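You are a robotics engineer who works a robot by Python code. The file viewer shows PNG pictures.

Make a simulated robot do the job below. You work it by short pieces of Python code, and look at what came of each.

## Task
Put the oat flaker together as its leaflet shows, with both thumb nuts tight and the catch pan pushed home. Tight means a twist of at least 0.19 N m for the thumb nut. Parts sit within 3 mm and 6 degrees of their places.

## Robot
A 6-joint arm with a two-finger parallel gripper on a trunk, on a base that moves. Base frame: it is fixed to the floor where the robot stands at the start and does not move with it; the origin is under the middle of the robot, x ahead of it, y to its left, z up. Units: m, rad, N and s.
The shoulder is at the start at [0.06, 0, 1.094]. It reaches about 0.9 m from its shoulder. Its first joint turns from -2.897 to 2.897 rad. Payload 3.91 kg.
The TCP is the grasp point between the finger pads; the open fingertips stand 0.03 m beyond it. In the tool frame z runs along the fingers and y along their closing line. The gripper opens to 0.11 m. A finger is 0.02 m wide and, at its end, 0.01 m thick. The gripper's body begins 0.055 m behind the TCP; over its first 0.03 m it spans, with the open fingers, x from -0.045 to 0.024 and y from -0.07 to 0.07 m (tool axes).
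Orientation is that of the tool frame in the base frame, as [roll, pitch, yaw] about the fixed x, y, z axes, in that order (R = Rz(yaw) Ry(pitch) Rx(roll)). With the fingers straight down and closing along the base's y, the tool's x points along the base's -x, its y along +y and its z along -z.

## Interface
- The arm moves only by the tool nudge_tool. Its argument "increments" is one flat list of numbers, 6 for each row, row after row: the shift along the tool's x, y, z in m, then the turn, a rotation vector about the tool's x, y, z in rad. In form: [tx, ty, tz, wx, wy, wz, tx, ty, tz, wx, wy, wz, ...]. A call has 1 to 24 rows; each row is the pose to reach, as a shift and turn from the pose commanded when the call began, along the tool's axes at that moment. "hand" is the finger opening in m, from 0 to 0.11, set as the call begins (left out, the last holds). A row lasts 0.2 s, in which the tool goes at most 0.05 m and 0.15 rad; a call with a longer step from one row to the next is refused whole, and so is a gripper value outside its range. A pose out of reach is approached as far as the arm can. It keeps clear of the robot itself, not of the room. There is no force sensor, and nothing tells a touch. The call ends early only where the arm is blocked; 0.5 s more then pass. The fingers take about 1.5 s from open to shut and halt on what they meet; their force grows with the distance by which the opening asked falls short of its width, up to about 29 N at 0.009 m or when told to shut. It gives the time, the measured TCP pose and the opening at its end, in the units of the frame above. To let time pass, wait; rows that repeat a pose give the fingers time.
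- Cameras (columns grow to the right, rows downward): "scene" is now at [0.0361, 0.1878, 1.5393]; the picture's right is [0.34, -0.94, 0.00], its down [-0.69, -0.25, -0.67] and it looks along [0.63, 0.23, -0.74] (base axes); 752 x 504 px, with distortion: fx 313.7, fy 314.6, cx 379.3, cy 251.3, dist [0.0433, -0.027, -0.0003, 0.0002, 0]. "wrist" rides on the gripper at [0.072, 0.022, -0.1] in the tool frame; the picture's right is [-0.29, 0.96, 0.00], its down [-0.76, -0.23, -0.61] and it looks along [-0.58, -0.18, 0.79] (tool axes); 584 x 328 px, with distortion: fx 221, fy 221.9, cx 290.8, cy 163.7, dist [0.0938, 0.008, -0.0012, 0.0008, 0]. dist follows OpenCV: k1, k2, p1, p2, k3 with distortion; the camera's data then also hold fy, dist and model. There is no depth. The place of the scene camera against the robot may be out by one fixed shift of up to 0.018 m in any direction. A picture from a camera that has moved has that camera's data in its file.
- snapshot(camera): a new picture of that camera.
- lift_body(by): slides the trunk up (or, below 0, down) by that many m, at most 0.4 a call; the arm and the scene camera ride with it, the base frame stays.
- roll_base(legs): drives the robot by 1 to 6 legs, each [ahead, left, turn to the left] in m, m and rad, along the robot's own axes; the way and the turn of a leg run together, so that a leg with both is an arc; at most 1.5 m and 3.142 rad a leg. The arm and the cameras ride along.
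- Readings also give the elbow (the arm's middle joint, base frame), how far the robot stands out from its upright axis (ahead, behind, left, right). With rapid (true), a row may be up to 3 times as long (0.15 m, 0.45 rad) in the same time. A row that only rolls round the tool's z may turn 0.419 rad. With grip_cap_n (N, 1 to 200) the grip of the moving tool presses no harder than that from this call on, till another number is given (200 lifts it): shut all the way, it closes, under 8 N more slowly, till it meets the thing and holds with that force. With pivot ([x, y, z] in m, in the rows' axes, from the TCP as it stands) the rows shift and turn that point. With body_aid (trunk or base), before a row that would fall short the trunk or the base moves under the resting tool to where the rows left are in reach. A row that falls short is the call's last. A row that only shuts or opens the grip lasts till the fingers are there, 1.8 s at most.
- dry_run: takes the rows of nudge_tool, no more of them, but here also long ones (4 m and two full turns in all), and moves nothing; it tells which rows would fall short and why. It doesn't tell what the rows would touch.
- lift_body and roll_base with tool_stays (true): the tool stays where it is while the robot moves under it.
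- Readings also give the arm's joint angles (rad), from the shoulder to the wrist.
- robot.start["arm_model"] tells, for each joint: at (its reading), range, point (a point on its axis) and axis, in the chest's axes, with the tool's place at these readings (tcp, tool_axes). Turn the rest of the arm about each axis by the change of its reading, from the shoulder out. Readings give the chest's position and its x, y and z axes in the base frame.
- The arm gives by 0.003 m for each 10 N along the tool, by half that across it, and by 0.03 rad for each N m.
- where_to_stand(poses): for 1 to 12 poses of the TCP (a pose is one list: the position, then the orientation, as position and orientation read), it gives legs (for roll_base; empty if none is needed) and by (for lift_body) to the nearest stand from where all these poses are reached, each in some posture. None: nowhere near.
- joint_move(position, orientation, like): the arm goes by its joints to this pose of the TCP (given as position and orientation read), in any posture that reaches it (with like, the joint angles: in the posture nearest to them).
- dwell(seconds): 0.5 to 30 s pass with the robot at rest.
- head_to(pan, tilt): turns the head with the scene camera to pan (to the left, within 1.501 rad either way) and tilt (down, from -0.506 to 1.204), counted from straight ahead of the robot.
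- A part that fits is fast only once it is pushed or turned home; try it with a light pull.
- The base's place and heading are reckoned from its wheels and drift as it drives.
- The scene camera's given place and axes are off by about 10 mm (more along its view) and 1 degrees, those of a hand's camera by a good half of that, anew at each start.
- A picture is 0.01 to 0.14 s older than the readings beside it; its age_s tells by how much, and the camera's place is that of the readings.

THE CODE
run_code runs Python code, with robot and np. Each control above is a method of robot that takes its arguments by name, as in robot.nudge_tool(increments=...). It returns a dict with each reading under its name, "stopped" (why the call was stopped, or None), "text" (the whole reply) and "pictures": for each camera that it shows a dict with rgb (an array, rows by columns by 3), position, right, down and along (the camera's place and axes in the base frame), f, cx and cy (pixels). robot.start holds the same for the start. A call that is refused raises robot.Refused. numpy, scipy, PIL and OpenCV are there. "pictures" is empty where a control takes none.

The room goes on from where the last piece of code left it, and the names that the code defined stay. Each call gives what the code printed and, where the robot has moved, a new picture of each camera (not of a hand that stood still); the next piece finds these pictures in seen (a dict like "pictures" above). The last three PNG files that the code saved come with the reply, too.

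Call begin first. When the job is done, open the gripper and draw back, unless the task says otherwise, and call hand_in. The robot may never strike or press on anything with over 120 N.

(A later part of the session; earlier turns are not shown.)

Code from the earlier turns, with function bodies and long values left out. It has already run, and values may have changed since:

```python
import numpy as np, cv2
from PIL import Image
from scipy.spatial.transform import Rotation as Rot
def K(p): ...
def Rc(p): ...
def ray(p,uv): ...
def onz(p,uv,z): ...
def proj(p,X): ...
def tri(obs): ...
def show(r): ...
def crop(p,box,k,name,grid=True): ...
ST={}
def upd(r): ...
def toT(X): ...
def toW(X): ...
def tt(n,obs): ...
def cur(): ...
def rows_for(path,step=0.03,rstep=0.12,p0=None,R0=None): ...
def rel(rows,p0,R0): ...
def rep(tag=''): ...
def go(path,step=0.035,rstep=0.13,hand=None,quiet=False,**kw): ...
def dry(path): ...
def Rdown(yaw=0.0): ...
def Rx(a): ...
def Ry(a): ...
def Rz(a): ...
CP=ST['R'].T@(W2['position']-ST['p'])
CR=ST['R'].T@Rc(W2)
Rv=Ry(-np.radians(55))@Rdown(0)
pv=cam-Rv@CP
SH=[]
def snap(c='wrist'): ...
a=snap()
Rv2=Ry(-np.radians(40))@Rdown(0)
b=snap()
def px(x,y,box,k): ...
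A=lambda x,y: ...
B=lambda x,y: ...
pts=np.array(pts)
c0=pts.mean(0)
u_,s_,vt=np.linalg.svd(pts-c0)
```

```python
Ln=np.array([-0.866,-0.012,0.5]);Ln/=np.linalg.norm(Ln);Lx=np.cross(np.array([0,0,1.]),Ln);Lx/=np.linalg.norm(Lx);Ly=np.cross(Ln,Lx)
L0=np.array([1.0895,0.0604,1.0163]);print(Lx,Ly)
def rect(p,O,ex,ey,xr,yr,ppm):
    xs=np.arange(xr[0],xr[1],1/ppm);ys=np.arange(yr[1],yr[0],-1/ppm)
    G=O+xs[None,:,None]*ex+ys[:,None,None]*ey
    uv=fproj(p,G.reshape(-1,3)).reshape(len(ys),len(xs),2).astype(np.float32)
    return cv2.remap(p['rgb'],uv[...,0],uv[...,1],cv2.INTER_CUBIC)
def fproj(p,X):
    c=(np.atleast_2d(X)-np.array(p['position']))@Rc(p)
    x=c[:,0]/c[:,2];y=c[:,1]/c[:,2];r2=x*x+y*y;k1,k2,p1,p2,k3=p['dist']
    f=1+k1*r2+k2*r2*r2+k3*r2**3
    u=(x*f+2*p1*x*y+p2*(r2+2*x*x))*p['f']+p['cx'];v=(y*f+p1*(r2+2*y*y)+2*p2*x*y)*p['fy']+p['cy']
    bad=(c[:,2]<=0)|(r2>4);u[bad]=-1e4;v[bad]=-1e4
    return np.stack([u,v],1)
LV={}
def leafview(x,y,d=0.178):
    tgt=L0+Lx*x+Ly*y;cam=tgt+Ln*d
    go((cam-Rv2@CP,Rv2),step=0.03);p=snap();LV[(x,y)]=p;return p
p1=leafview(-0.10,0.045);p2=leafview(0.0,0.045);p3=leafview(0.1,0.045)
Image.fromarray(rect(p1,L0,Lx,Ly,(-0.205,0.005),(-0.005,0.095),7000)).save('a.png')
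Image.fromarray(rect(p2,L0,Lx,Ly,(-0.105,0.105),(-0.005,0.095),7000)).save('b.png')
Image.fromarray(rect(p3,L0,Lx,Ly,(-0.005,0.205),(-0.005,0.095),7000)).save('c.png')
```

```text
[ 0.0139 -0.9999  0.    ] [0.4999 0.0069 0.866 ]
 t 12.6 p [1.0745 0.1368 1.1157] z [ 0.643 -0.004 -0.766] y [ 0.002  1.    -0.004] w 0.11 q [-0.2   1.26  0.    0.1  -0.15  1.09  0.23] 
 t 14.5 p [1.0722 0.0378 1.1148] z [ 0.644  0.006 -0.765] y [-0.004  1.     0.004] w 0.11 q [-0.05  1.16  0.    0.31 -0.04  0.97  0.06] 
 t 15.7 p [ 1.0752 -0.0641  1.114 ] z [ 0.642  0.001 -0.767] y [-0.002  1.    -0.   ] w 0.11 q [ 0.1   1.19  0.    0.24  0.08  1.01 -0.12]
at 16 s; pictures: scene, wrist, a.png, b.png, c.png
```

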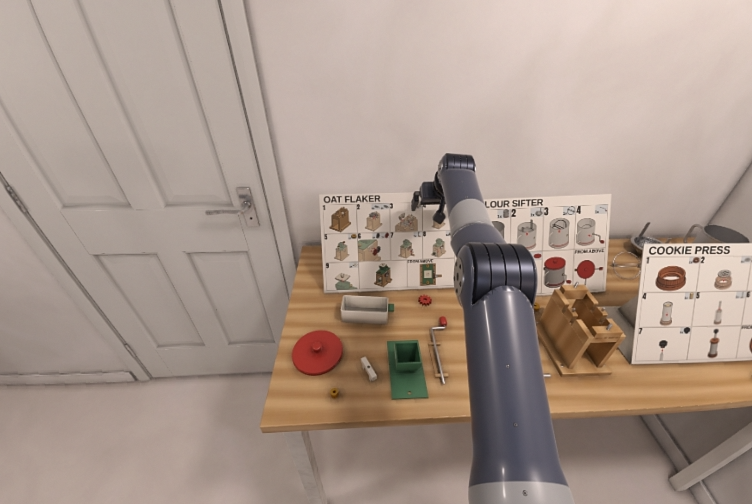

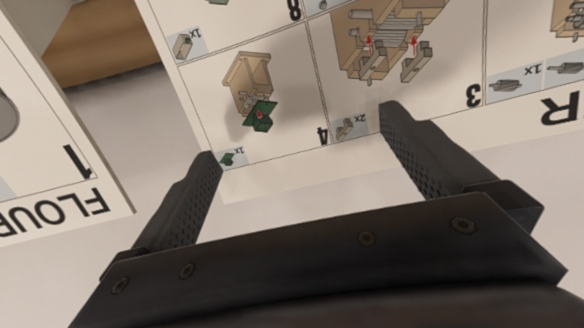

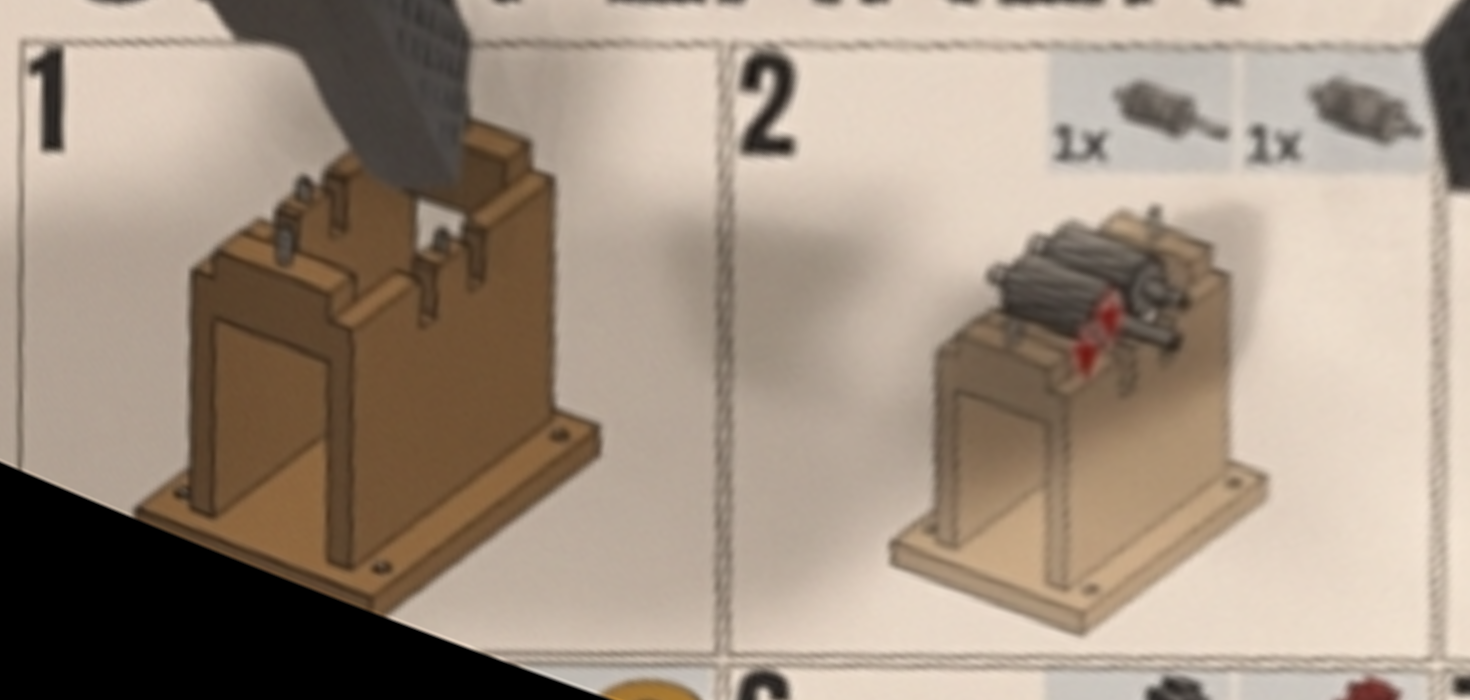

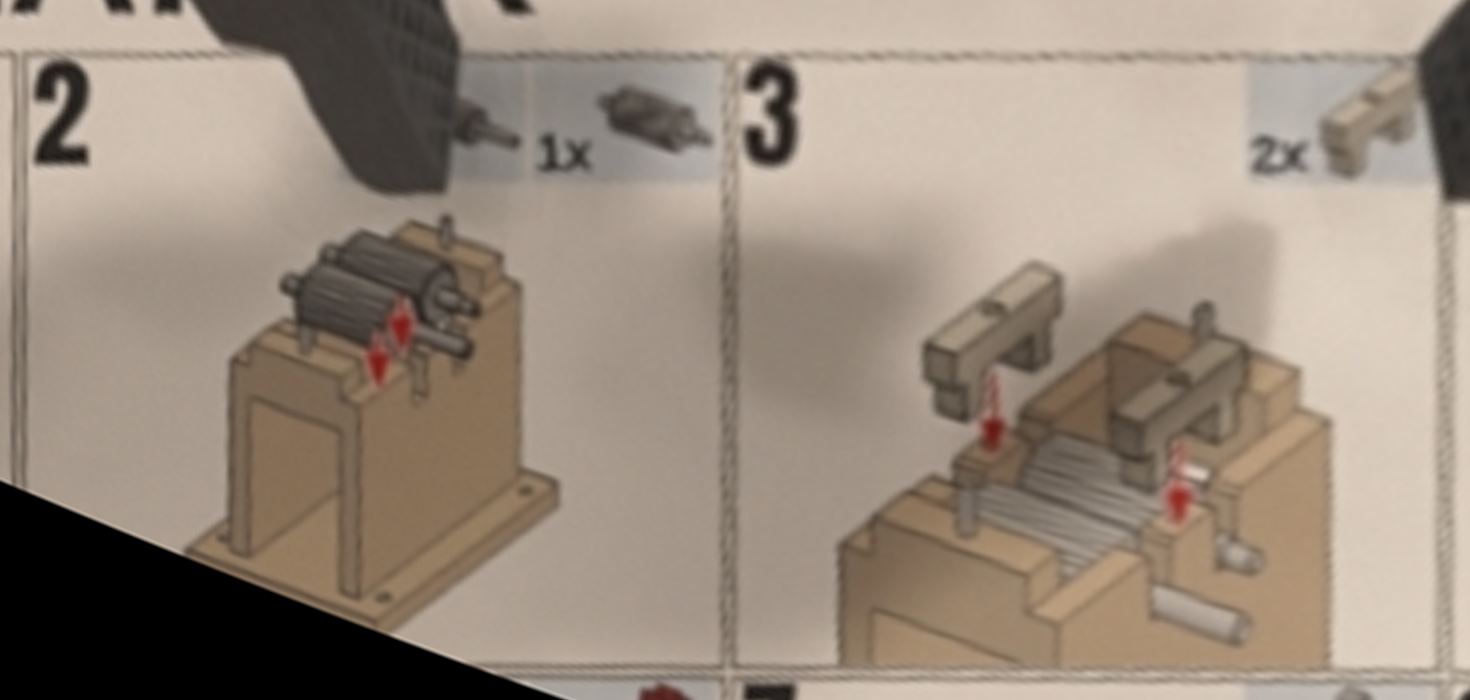

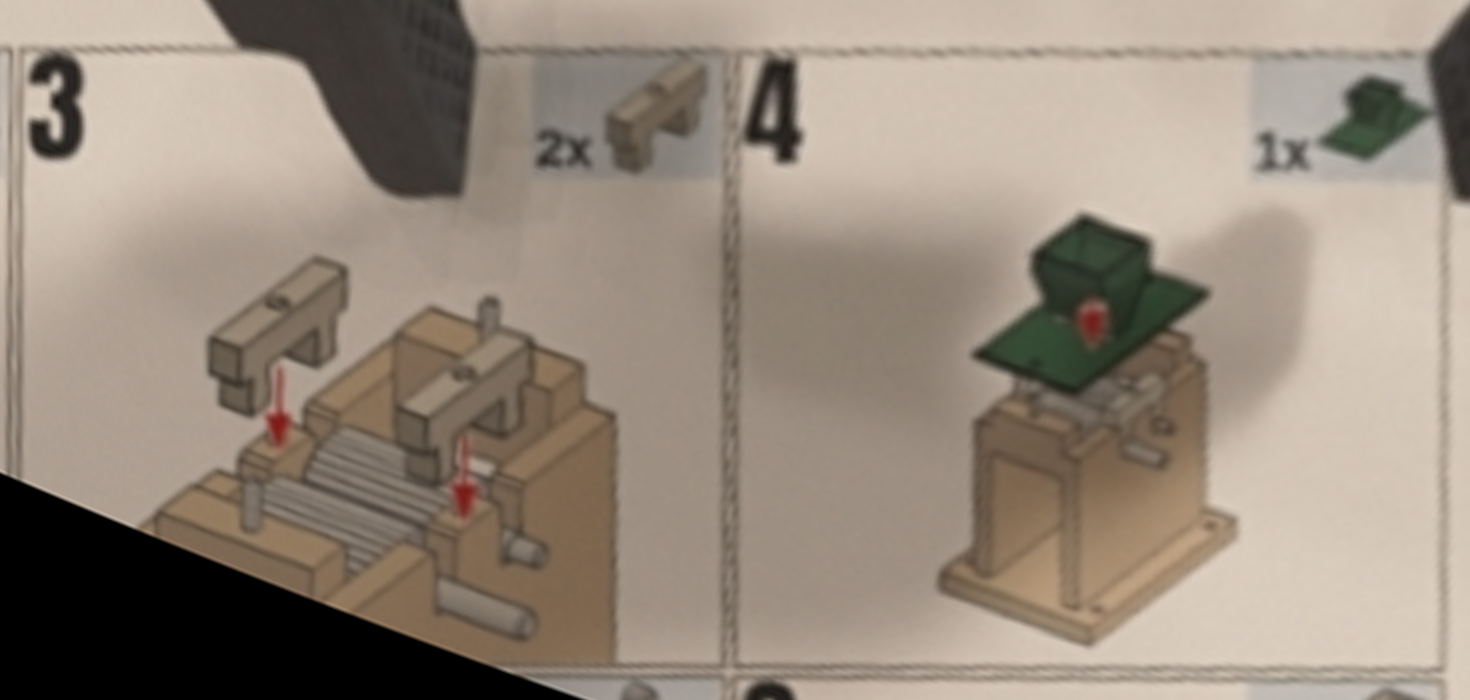

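```python
p1=leafview(0.1,-0.055);p2=leafview(0.0,-0.055);p3=leafview(-0.1,-0.055)
Image.fromarray(rect(p3,L0,Lx,Ly,(-0.205,0.005),(-0.095,0.005),7000)).save('a.png')
Image.fromarray(rect(p2,L0,Lx,Ly,(-0.105,0.105),(-0.095,0.005),7000)).save('b.png')
Image.fromarray(rect(p1,L0,Lx,Ly,(-0.005,0.205),(-0.095,0.005),7000)).save('c.png')
```

```text
t 16.9 p [ 1.0252 -0.063   1.0279] z [ 0.645 -0.002 -0.764] y [ 0.     1.    -0.002] w 0.11 q [ 0.11  1.04  0.    0.8   0.12  0.61 -0.18] 
 t 18.1 p [1.0251 0.038  1.0293] z [ 0.643 -0.002 -0.765] y [ 0.     1.    -0.002] w 0.11 q [-0.06  1.03  0.    0.82 -0.07  0.6   0.1 ] 
 t 19.4 p [1.0251 0.1333 1.0281] z [ 0.642  0.004 -0.767] y [0.    1.    0.005] w 0.11 q [-0.21  1.07  0.    0.74 -0.22  0.66  0.34]
at 19 s; pictures: scene, wrist, a.png, b.png, c.png
```

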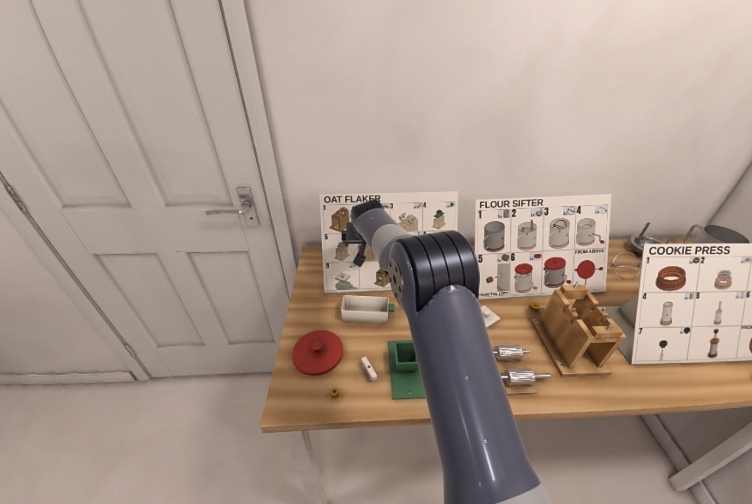

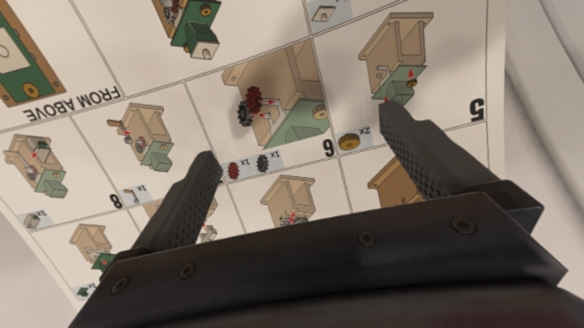

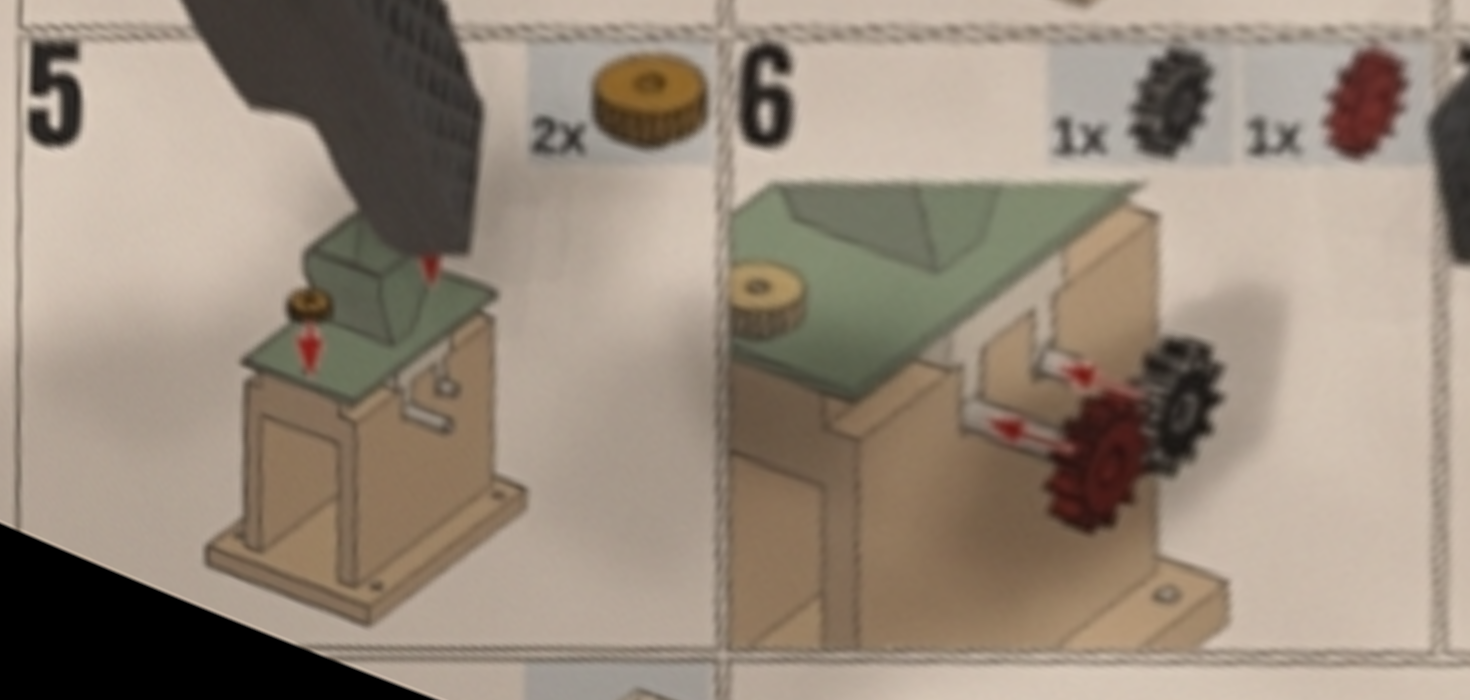

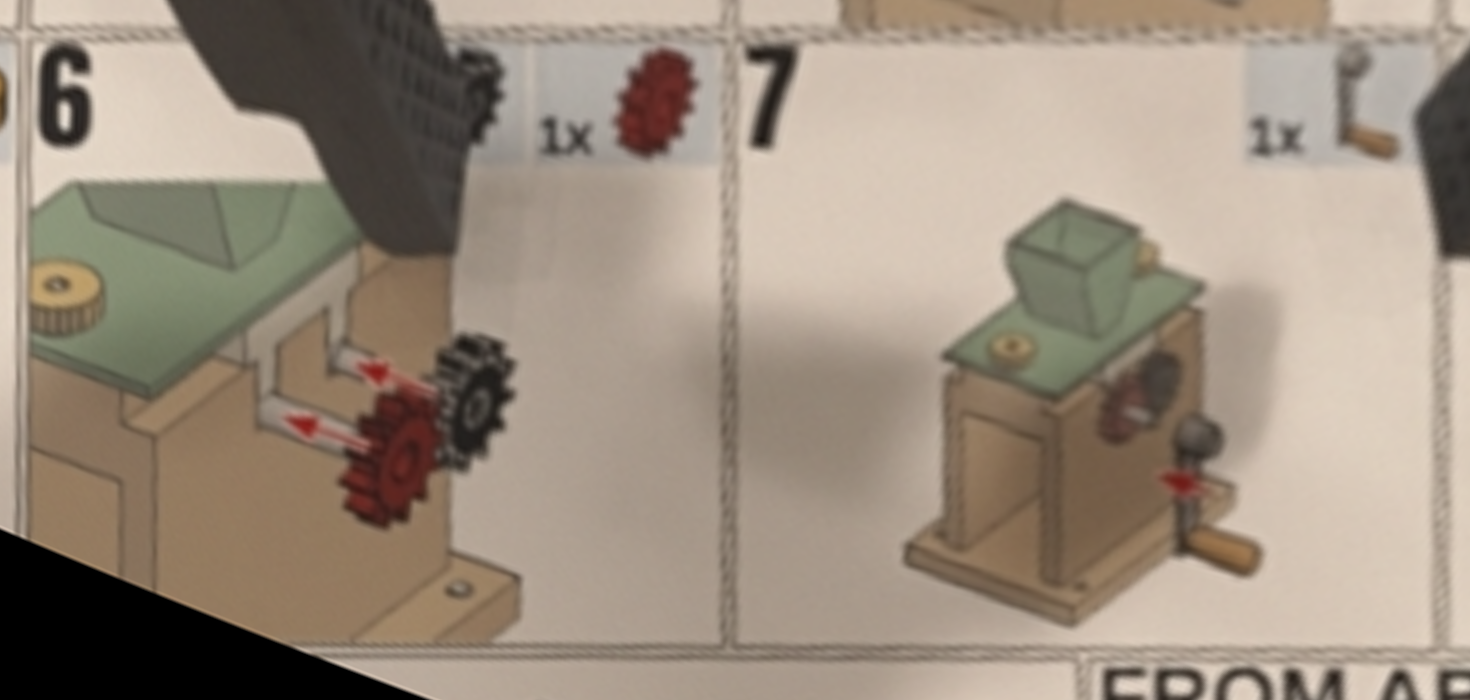

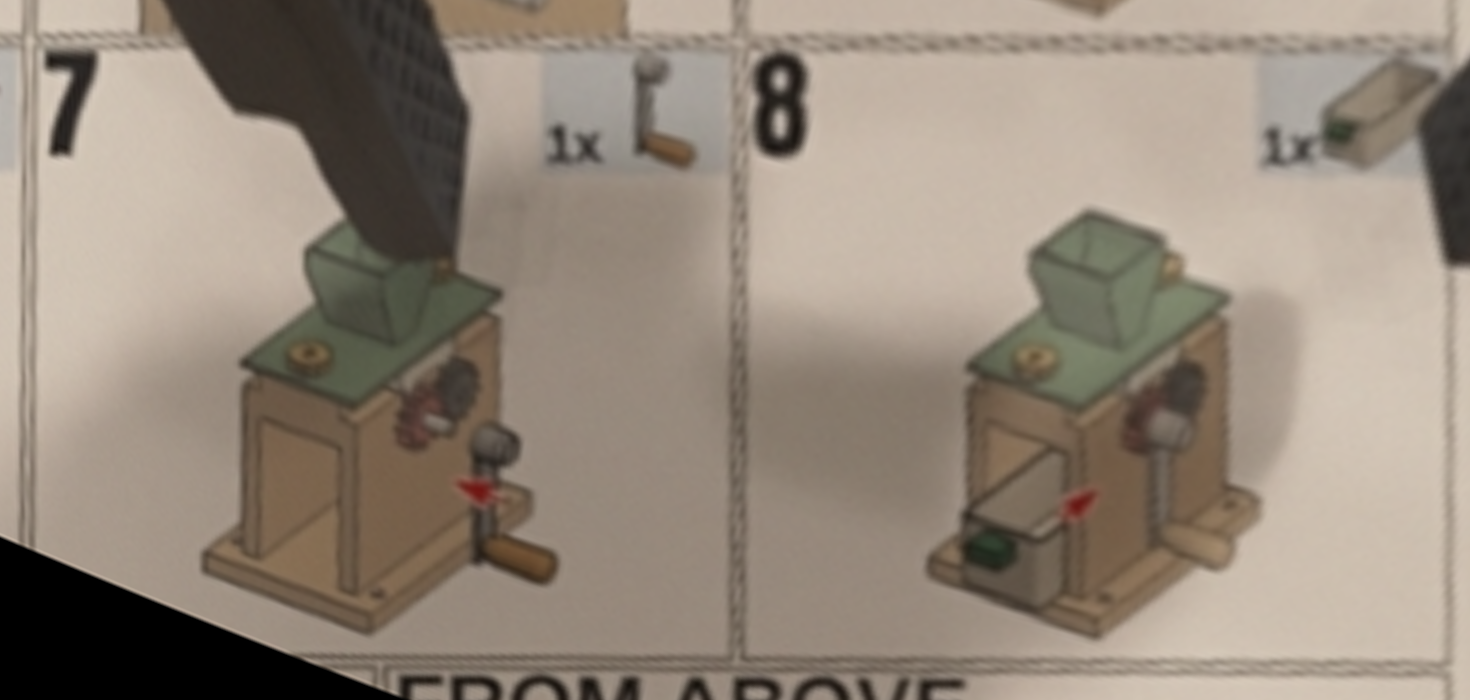

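```python
p1=leafview(-0.1,-0.11,0.19);p2=leafview(0.0,-0.125,0.185);p3=leafview(0.09,-0.125,0.185)
Image.fromarray(rect(p1,L0,Lx,Ly,(-0.205,0.005),(-0.185,-0.085),7000)).save('a.png')
Image.fromarray(rect(p2,L0,Lx,Ly,(-0.07,0.03),(-0.18,-0.085),12000)).save('b.png')
Image.fromarray(rect(p3,L0,Lx,Ly,(0.08,0.18),(-0.18,-0.085),12000)).save('c.png')
```

```text
t 20.4 p [0.9855 0.1369 0.9862] z [ 0.643 -0.003 -0.766] y [ 0.001  1.    -0.003] w 0.11 q [-0.23  1.02  0.    0.98 -0.34  0.48  0.48] 
 t 21.7 p [0.9839 0.034  0.9715] z [ 0.643 -0.003 -0.766] y [ 0.001  1.    -0.003] w 0.11 q [-0.06  1.    0.    1.07 -0.11  0.38  0.15] 
 t 22.7 p [ 0.9835 -0.0534  0.9701] z [ 0.642  0.005 -0.767] y [-0.001  1.     0.006] w 0.11 q [ 0.1   1.    0.    1.06  0.18  0.39 -0.24]
at 23 s; pictures: scene, wrist, a.png, b.png, c.png
```

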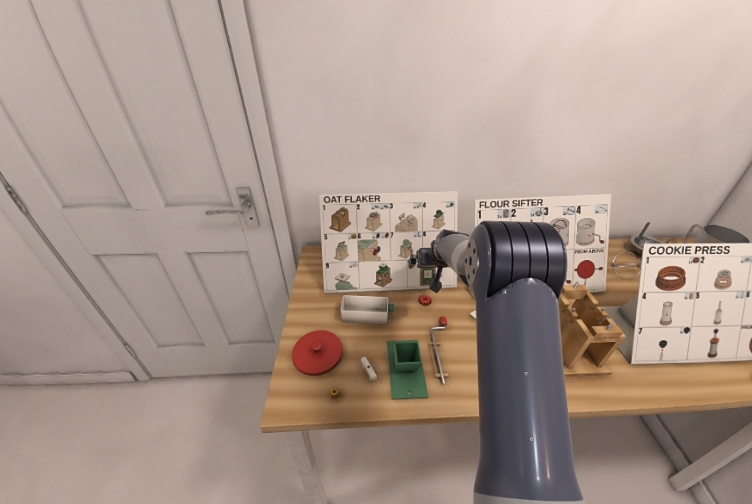

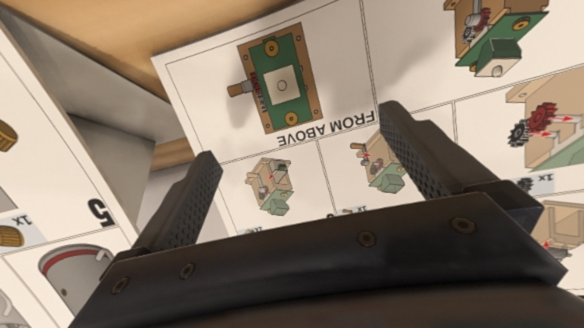

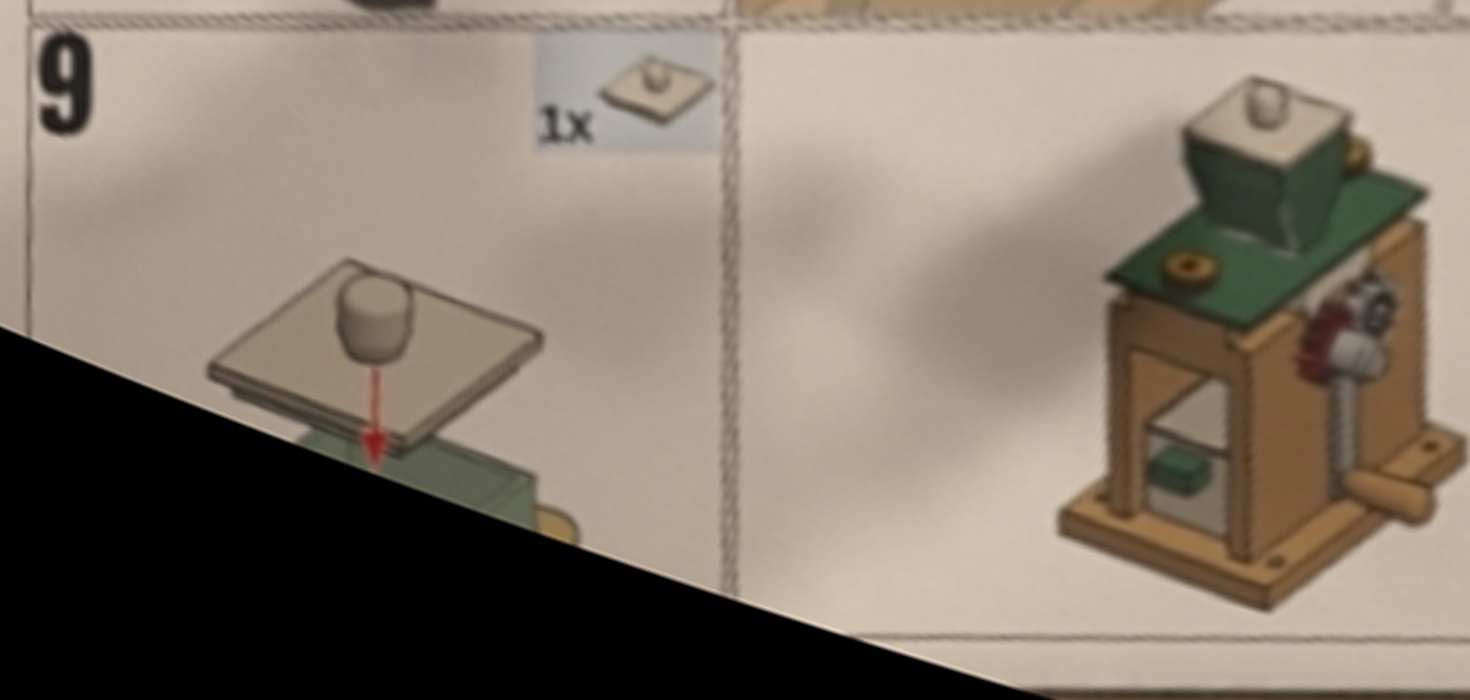

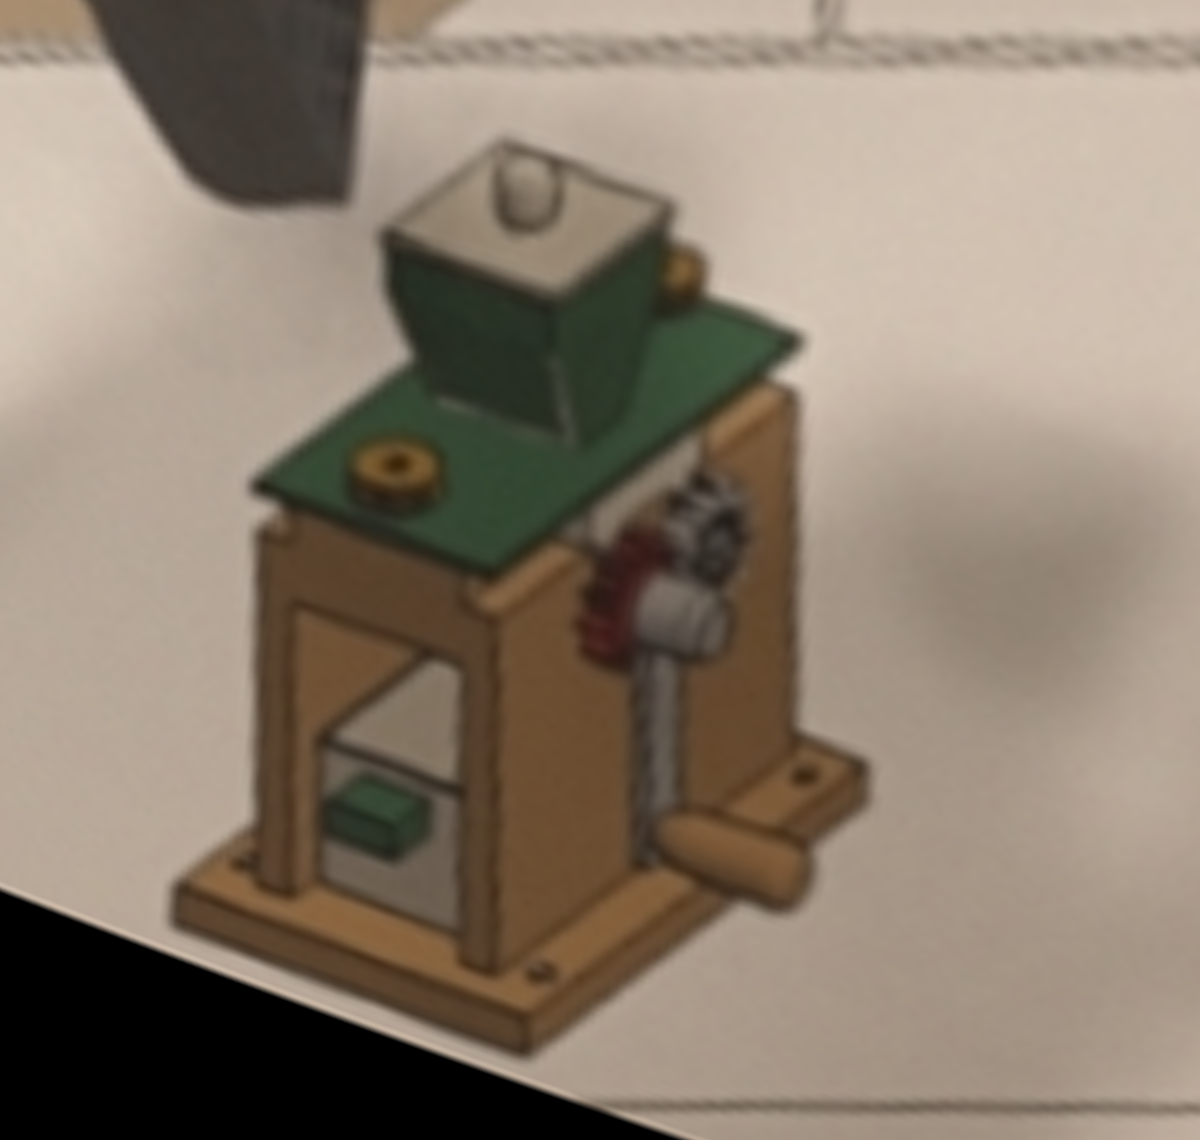

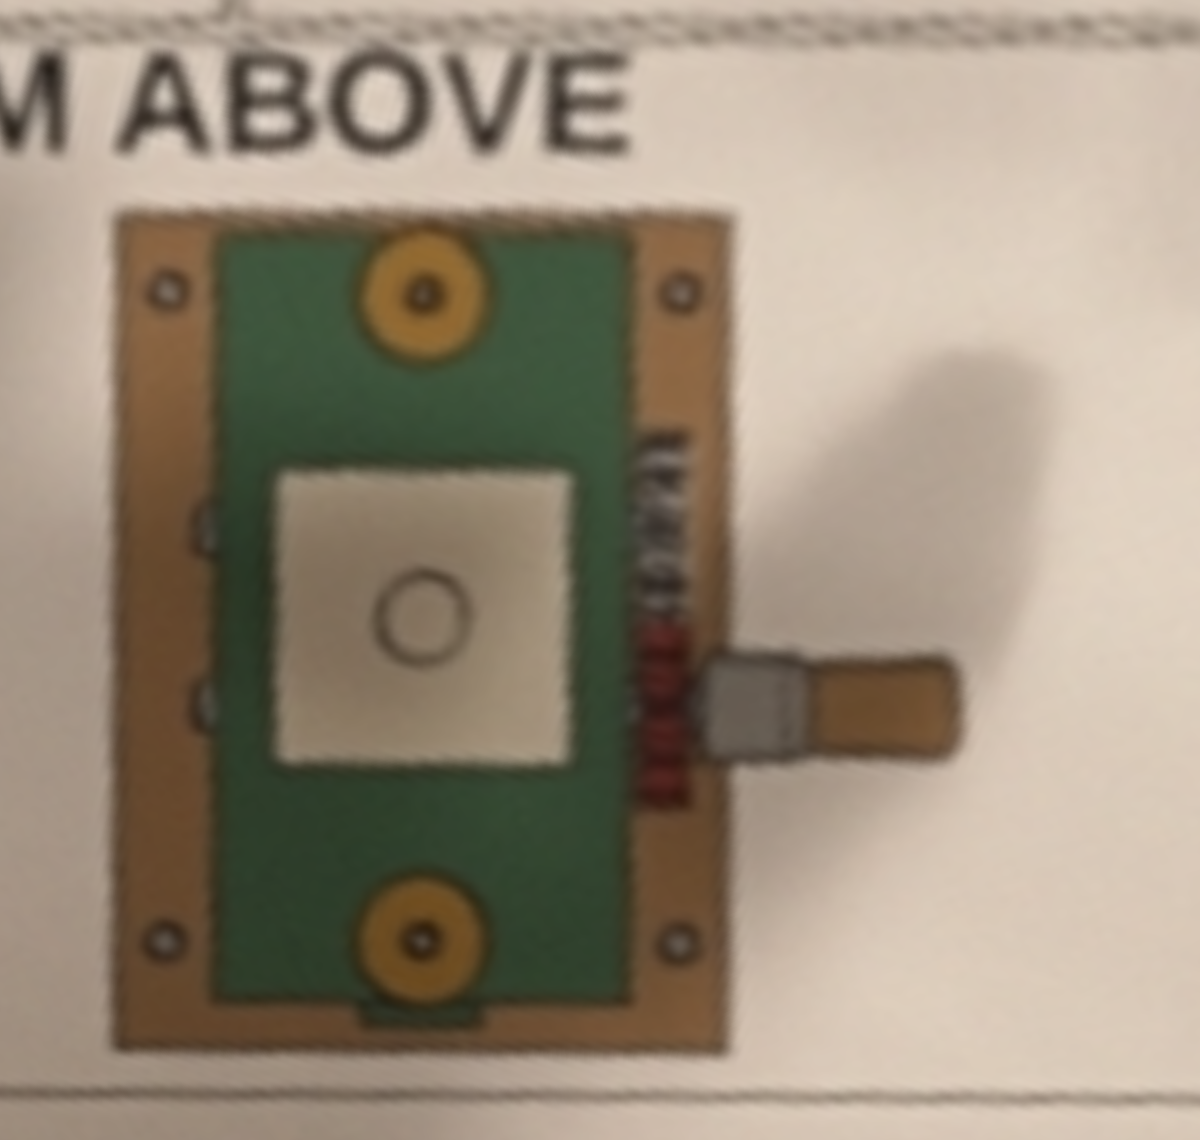

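```python
vdir=Rv2.T@(-Ln)   # view direction in tool frame
CAL=[]
def calpose(x,y,d,roll,yaw,pitch):
    R=Rz(np.radians(yaw))@Ry(np.radians(pitch))@Rv2
    v=R@vdir
    R=Rot.from_rotvec(v*np.radians(roll)).as_matrix()@R
    cam=L0+Lx*x+Ly*y-v*d
    return cam-R@CP,R
lst=[(0,-0.06,0.25,0,0,8),(0,-0.05,0.26,40,0,10),(0,-0.05,0.26,80,0,15),(0,-0.05,0.27,40,25,10),(0.03,-0.05,0.27,0,28,0),(0.03,-0.05,0.27,-35,15,10),(0,-0.05,0.26,-80,0,15),(0,-0.05,0.27,-40,-25,10),(0,-0.05,0.27,0,-25,20),(0,-0.07,0.25,0,0,30)]
ps=[calpose(*l) for l in lst]
for p,R in ps:
    pts=[p+R@np.array(v) for v in [(0,.065,.03),(0,-.065,.03),(-.045,.09,-.055),(-.045,-.09,-.055),(.03,.09,-.055),(.03,-.09,-.055),(0.09,0.02,-0.1)]]
    print(p,min((x-L0)@Ln for x in pts).round(3),min(x[2] for x in pts).round(3))
dry(ps[:5]);dry([ps[0]]+ps[4:])
```

```text
[0.9739 0.0354 1.0727] 0.101 1.047
[0.9609 0.0197 1.0735] 0.106 1.017
[0.9507 0.0221 1.0629] 0.1 0.997
[ 0.9807 -0.0236  1.0799] 0.092 1.024
[ 0.9731 -0.0468  1.0784] 0.081 1.055
[0.9759 0.0043 1.1029] 0.098 1.05
[0.9821 0.0866 1.0954] 0.09 1.029
[0.9811 0.1007 1.1028] 0.1 1.047
[0.987  0.0689 1.1121] 0.09 1.084
[1.0158 0.0354 1.0882] 0.08 1.059
every row is in reach
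would fall short: row 7 (row 7: joint 3 at its end (1 is at the shoulder); short by 0.026 m and 0.244 rad; no clear posture reaches the last pose from here; it does with the base 0.1 m ahead and 0.0 to the left; it does with the tool turned by [0.367, -0.384, 0.0] rad about the base axes; with body_aid the robot looks for a place from which the rows are in reach)
at 23 s; pictures: scene, wrist
```

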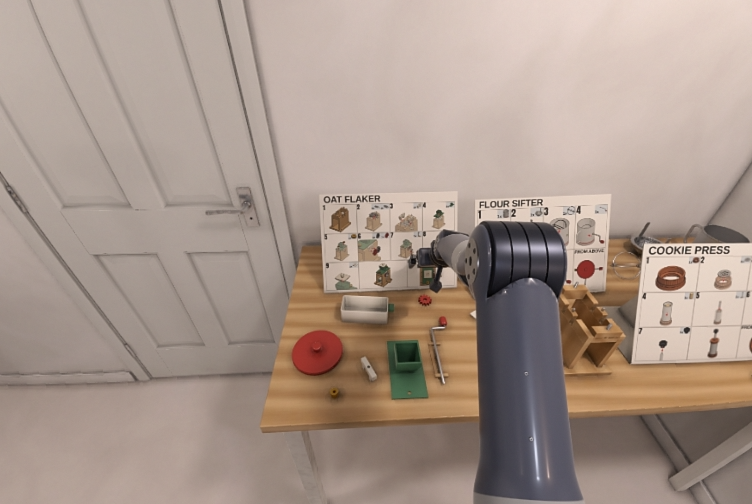

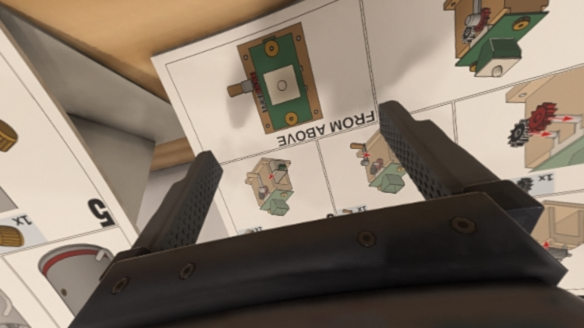

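```python
for p,R in ps[:9]:
    r=go((p,R))
    if r['stopped']:break
    robot.dwell(seconds=0.5); upd(robot.dwell(seconds=0.5));CAL.append(snap())
go((np.array([0.80,0.0,1.15]),Ry(-np.radians(20))@Rdown(0)))
ims=[rect(p,L0,Lx,Ly,(-0.21,0.21),(-0.19,0.12),1200) for p in CAL]
Image.fromarray(np.vstack([np.hstack(ims[i*3:i*3+3]) for i in range(3)])).save('a.png')
```

```text
t 24.0 p [0.9741 0.0371 1.0734] z [ 0.533  0.001 -0.846] y [-0.001  1.     0.001] w 0.11 q [-0.06  0.88  0.    0.91 -0.04  0.79  0.09] 
 t 26.6 p [0.962  0.019  1.0719] z [ 0.541  0.219 -0.812] y [0.422 0.765 0.487] w 0.11 q [0.05 0.85 0.   0.99 0.37 0.76 0.35] 
 t 29.2 p [0.9504 0.0232 1.0635] z [ 0.609  0.348 -0.713] y [0.707 0.17  0.687] w 0.11 q [0.09 0.82 0.   1.14 0.74 0.64 0.69] 
 t 32.4 p [ 0.98   -0.0241  1.0809] z [ 0.405  0.426 -0.809] y [0.051 0.873 0.486] w 0.11 q [ 0.18  1.02  0.    0.66  0.57  1.16 -0.18] 
 t 35.0 p [ 0.9737 -0.0487  1.0776] z [ 0.563  0.299 -0.771] y [-0.468  0.884  0.   ] w 0.11 q [ 0.19  0.9   0.    0.9   0.56  0.84 -0.95] 
 t 37.5 p [0.9769 0.0037 1.1027] z [ 0.581 -0.037 -0.813] y [-0.57   0.695 -0.439] w 0.11 q [-0.02  0.84  0.    0.92 -0.07  0.77 -0.74] 
 t 40.6 p [0.9822 0.0851 1.0938] z [ 0.636 -0.331 -0.697] y [-0.685  0.173 -0.707] w 0.11 q [-0.26  0.91  0.    0.89 -0.71  0.84 -0.64] 
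 t 43.9 p [0.9798 0.1034 1.1032] z [ 0.412 -0.436 -0.8  ] y [-0.048  0.867 -0.497] w 0.11 q [-0.3   1.07  0.    0.48 -0.59  1.31  0.21] 
 t 46.5 p [0.9872 0.0681 1.1114] z [ 0.308 -0.139 -0.941] y [0.42  0.908 0.003] w 0.11 q [-0.14  1.1   0.    0.31 -0.18  1.43  0.58] 
 t 49.7 p [0.7998 0.0004 1.1517] z [ 0.342 -0.    -0.94 ] y [0.005 1.    0.001] w 0.11 q [0.   0.43 0.   1.33 0.   1.03 0.01]
at 50 s; pictures: scene, wrist, a.png
```

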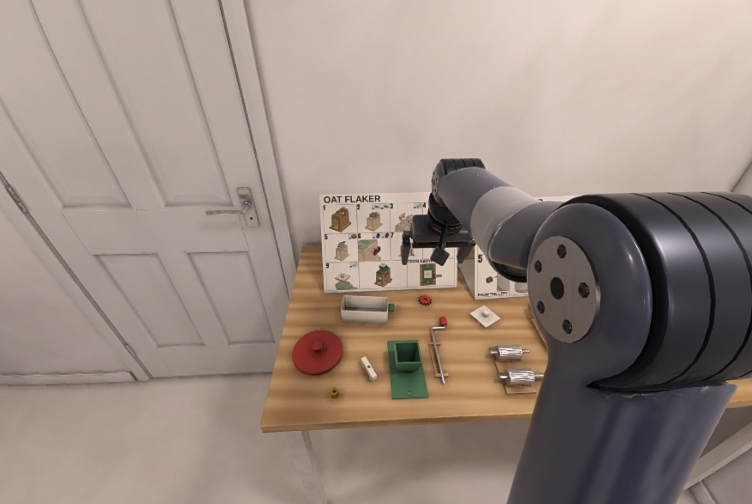

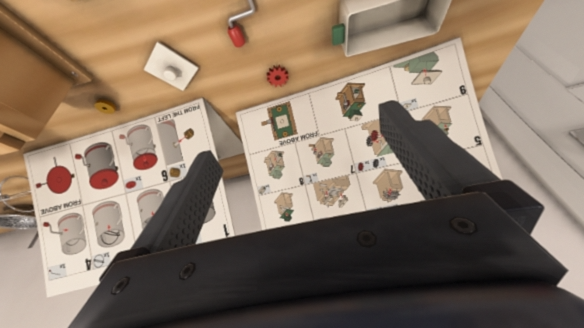

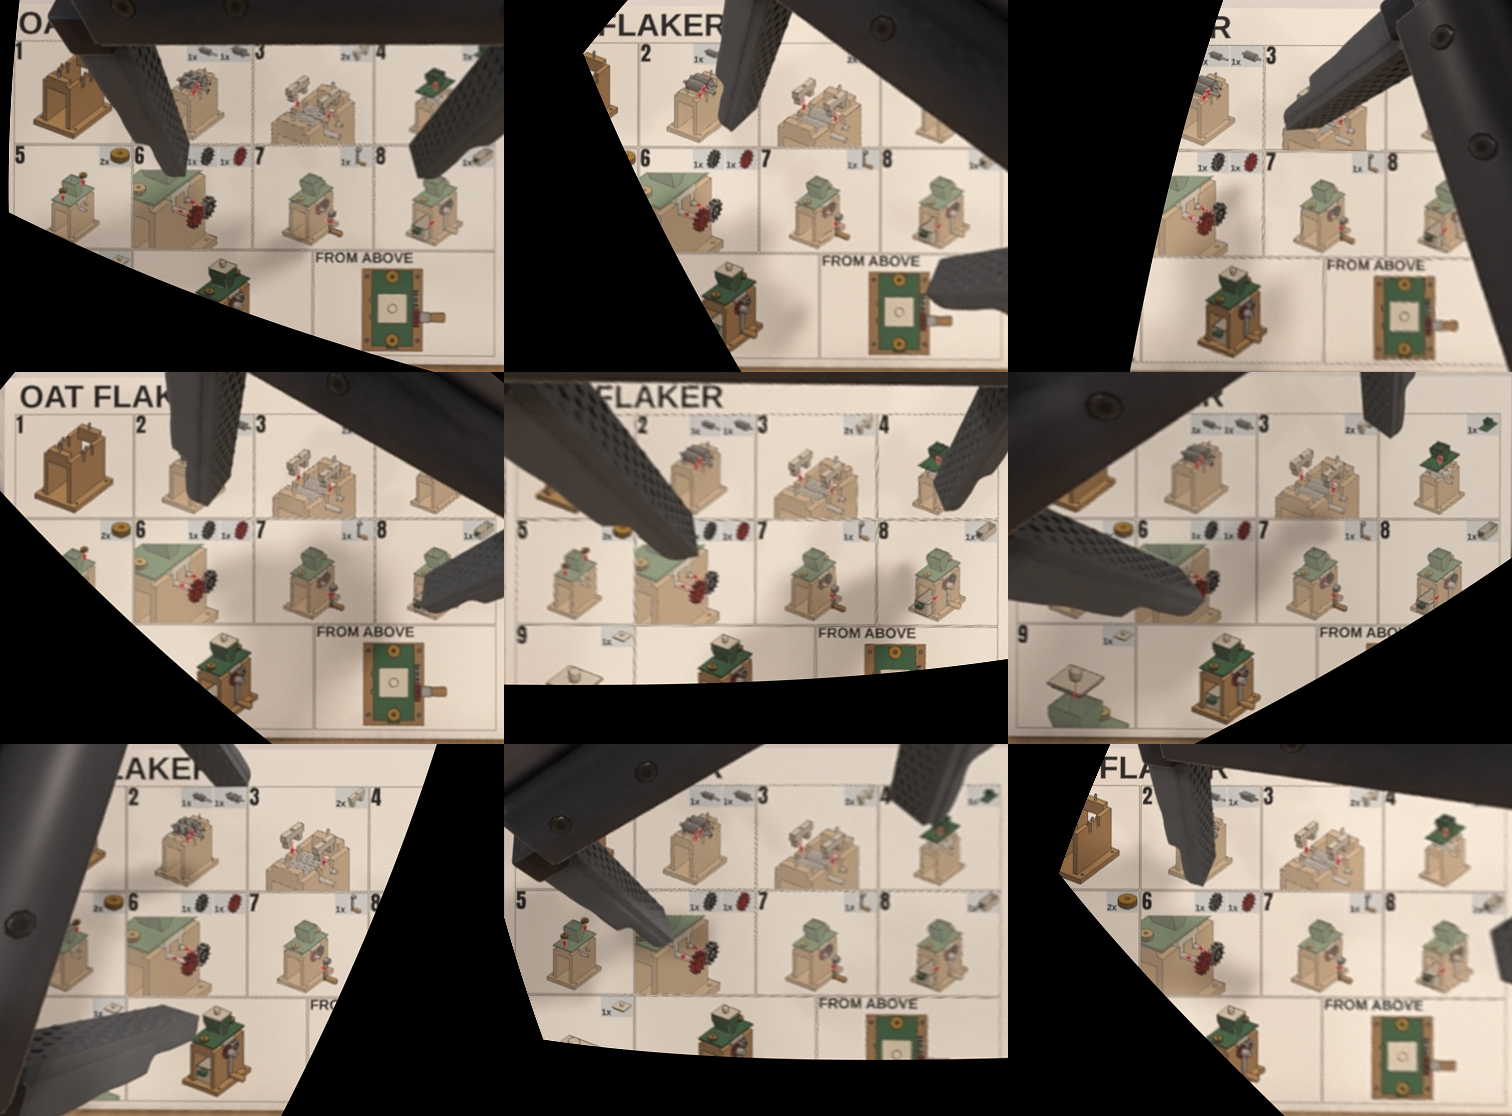

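```python
from scipy.optimize import least_squares
last=snap()
views=CAL+list(LV.values())+[a,b,last]
gm=np.full((328,584),255,np.uint8)
cv2.fillPoly(gm,[np.array([(55,328),(95,270),(105,248),(130,240),(165,178),(195,146),(216,146),(228,170),(205,236),(415,196),(374,135),(374,97),(400,95),(420,114),(440,116),(500,174),(550,202),(545,230),(584,270),(584,328)])],0)
gm[:2]=0;gm[:,:2]=0;gm[:,-2:]=0
ppm=1500;xr=(-0.205,0.205);yr=(-0.185,0.115)
RI=[];RM=[]
for p in views:
    g=cv2.cvtColor(rect(p,L0,Lx,Ly,xr,yr,ppm),cv2.COLOR_RGB2GRAY).astype(np.float32)
    q=dict(p);q['rgb']=gm;m=rect(q,L0,Lx,Ly,xr,yr,ppm)>250
    g=np.log(g+20);g=cv2.GaussianBlur(g,(0,0),1.2)-cv2.GaussianBlur(g,(0,0),8)
    RI.append(g);RM.append(cv2.erode(m.astype(np.uint8),np.ones((9,9)))>0)
h=16;sr=16
seeds=[]
for i in range(len(views)):
    m=cv2.erode(RM[i].astype(np.uint8),np.ones((2*h+1,2*h+1)),borderValue=0)
    c=cv2.goodFeaturesToTrack(RI[i],40,0.05,20,mask=m,blockSize=9)
    if c is None: continue
    for x,y in c[:,0].astype(int):
        if all(np.hypot(x-s_[1],y-s_[2])>22 for s_ in seeds): seeds.append((i,x,y))
obs=[];P0=[]
def r2w(x,y): return L0+Lx*(xr[0]+x/ppm)+Ly*(yr[1]-y/ppm)
for i,x,y in seeds:
    T=RI[i][y-h:y+h+1,x-h:x+h+1];o=[]
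    for j in range(len(views)):
        if y-h-sr<0 or x-h-sr<0: continue
        Sg=RI[j][y-h-sr:y+h+sr+1,x-h-sr:x+h+sr+1]
        if Sg.shape!=(2*(h+sr)+1,)*2: continue
        cc=cv2.matchTemplate(Sg,T,cv2.TM_CCOEFF_NORMED);_,mx,_,(u,v)=cv2.minMaxLoc(cc)
        if mx<0.85 or u in(0,2*sr) or v in(0,2*sr): continue
        X,Y=x+u-sr,y+v-sr
        if not RM[j][Y-h:Y+h+1,X-h:X+h+1].all(): continue
        du=.5*(cc[v,u-1]-cc[v,u+1])/(cc[v,u-1]-2*cc[v,u]+cc[v,u+1]);dv=.5*(cc[v-1,u]-cc[v+1,u])/(cc[v-1,u]-2*cc[v,u]+cc[v+1,u])
        o.append((j,fproj(views[j],r2w(X+du,Y+dv))[0]))
    if len(o)>=4:
        for j,uv in o: obs.append((len(P0),j,uv[0],uv[1]))
        P0.append((xr[0]+x/ppm,yr[1]-y/ppm))
obs=np.array(obs);P0=np.array(P0);print(len(P0),len(obs),np.bincount(obs[:,1].astype(int)))
for p in views:
    print(p['tR'].T@(p['position']-p['tp']),np.degrees(Rot.from_matrix(CR.T@p['tR'].T@Rc(p)).as_rotvec()))
```

```text
86 863 [54 44 47 54 53 44 37 55 56 32 24 16 18 33 35 40 25 31 49 64 52]
[ 0.0702  0.0209 -0.0968] [-0.054  -0.048  -0.0397]
[ 0.0703  0.0213 -0.0983] [ 0.0305  0.0257 -0.124 ]
[ 0.0703  0.0216 -0.0997] [-0.0706  0.0596  0.0616]
[ 0.0708  0.0197 -0.099 ] [-0.0156  0.0319 -0.0705]
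[ 0.0731  0.0209 -0.0979] [ 0.0515  0.0815 -0.0307]
[ 0.0716  0.0226 -0.0987] [-0.114   0.0555 -0.121 ]
[ 0.0706  0.0211 -0.0992] [-0.0343  0.0952 -0.0539]
[ 0.0713  0.0204 -0.0985] [-0.0235  0.033  -0.1015]
[ 0.0703  0.0223 -0.0997] [ 0.0635 -0.0444 -0.1059]
[ 0.0724  0.0219 -0.0992] [-0.0704 -0.0497  0.037 ]
[ 0.0712  0.0208 -0.0984] [-0.106   0.1083 -0.0315]
[ 0.0712  0.0211 -0.099 ] [-0.0625  0.0475  0.0091]
[ 0.0704  0.0205 -0.0986] [0.0691 0.0523 0.0526]
[ 0.0711  0.0201 -0.0976] [-0.0571 -0.0264 -0.1002]
[ 0.0719  0.0227 -0.0993] [-0.1314 -0.0269 -0.1104]
[ 0.0713  0.0208 -0.099 ] [-0.0117  0.0386 -0.2072]
[ 0.0726  0.0223 -0.0987] [-0.035   0.1141 -0.0842]
[ 0.0707  0.0216 -0.101 ] [0.0247 0.065  0.0083]
[ 0.0712  0.0224 -0.0988] [ 0.0049  0.0149 -0.125 ]
[ 0.0715  0.0217 -0.1   ] [-0.0141  0.0949  0.0303]
[ 0.0718  0.0219 -0.0996] [-0.0562 -0.1042  0.1035]
at 50 s; pictures: none, as the robot has not moved
```

```python
CP=np.mean([p['tR'].T@(p['position']-p['tp']) for p in views],0)
CR=Rot.from_matrix([p['tR'].T@Rc(p) for p in views]).mean().as_matrix();print(CP)
def mkcam(p,pos,R):
    q=dict(p);q['position']=pos;q['right'],q['down'],q['along']=R.T;return q
pi_=obs[:,0].astype(int);vi_=obs[:,1].astype(int)
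def resid(x,mode,intr=False):
    dR=Rot.from_rotvec(x[3:6]).as_matrix()
    Rp=Rot.from_rotvec([0,0,0]).as_matrix()
    n=Ln+x[6]*Lx+x[7]*Ly
    P=x[12:].reshape(-1,2)
    X=L0+P[:,:1]*Lx+P[:,1:]*Ly+Ln*(x[8]+x[6]*P[:,:1]+x[7]*P[:,1:])
    out=np.zeros((len(obs),2))
    for j,p in enumerate(views):
        if mode=='A': R0=Rc(p);pos=p['position']
        else: R0=p['tR']@CR;pos=p['tp']+p['tR']@CP
        q=mkcam(p,pos+R0@x[:3],R0@dR)
        if intr: q['f']=p['f']*(1+x[9]);q['fy']=p['fy']*(1+x[9]);q['cx']=p['cx']+x[10]*100;q['cy']=p['cy']+x[11]*100
        m=vi_==j;out[m]=fproj(q,X[pi_[m]])-obs[m,2:]
    return np.r_[out.ravel(),x[9:12]*1e-3]
FIT={}
for mode,intr in(('A',False),('B',False),('A',True)):
    x0=np.r_[np.zeros(12),P0.ravel()]
    f=least_squares(resid,x0,args=(mode,intr),loss='soft_l1',f_scale=0.5,x_scale=0.01,max_nfev=30)
    e=f.fun[:-3].reshape(-1,2);print(mode,intr,f.x[:3],np.degrees(f.x[3:6]),f.x[6:12],'rms',np.sqrt((e**2).mean()),'med',np.median(np.abs(e)))
    print(np.array([e[vi_==j].mean(0) for j in range(len(views))]).T.round(2))
    FIT[mode,intr]=f.x
```

```text
[ 0.0712  0.0214 -0.0989]
A False [-0.002  -0.0038 -0.0016] [-0.0953  0.3833  0.0975] [ 0.004  -0.0033  0.0017  0.      0.      0.    ] rms 0.7293722078056131 med 0.34341553706238415
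[[-0.14  0.14  0.37  0.17  0.78 -0.15  0.38  0.45 -0.23 -0.49 -0.34 -2.05  0.48 -0.8   0.35  0.65  0.1  -1.65 -0.27 -0.39 -0.05]
 [-0.87 -0.   -0.07 -0.19  1.77  0.56 -0.13  0.33  0.52 -1.08  0.19 -0.2   0.95 -0.44 -0.03 -0.1   1.39 -0.68 -0.36  0.07 -0.06]]
B False [-0.0018 -0.0027 -0.0022] [-0.0242  0.3783  0.2037] [-0.0019 -0.0027  0.0028 -0.      0.     -0.    ] rms 0.7662208017826723 med 0.40585743119792284
[[-0.36  0.36  0.97 -0.77  0.43  0.63 -0.1  -0.8   0.24 -1.45 -0.11 -2.17 -0.06 -1.96  0.84  0.32  1.4  -0.16  0.33  0.   -0.27]
 [-0.61 -0.28  0.22 -0.07 -0.39  0.36  0.6   0.34  0.57 -2.22  0.52 -0.04  1.24 -0.43 -0.23  0.47 -0.44  0.29 -0.45  0.22 -0.09]]
A True [-0.0022 -0.0044 -0.0003] [0.2953 0.2716 0.0862] [ 0.0033 -0.0049  0.0015 -0.0026 -0.0068 -0.0207] rms 0.6732340383744074 med 0.33147570901395795
[[-0.09  0.15  0.38  0.09  0.67 -0.18  0.41  0.52 -0.2  -0.37 -0.18 -1.82  0.6  -0.75  0.24  0.42  0.16 -1.37 -0.26 -0.31 -0.2 ]
 [-0.85 -0.02 -0.08 -0.14  1.75  0.5  -0.16  0.34  0.47 -0.93  0.28 -0.17  0.95 -0.38  0.05 -0.09  1.32 -0.75 -0.34  0.06 -0.32]]
at 50 s; pictures: none, as the robot has not moved
```

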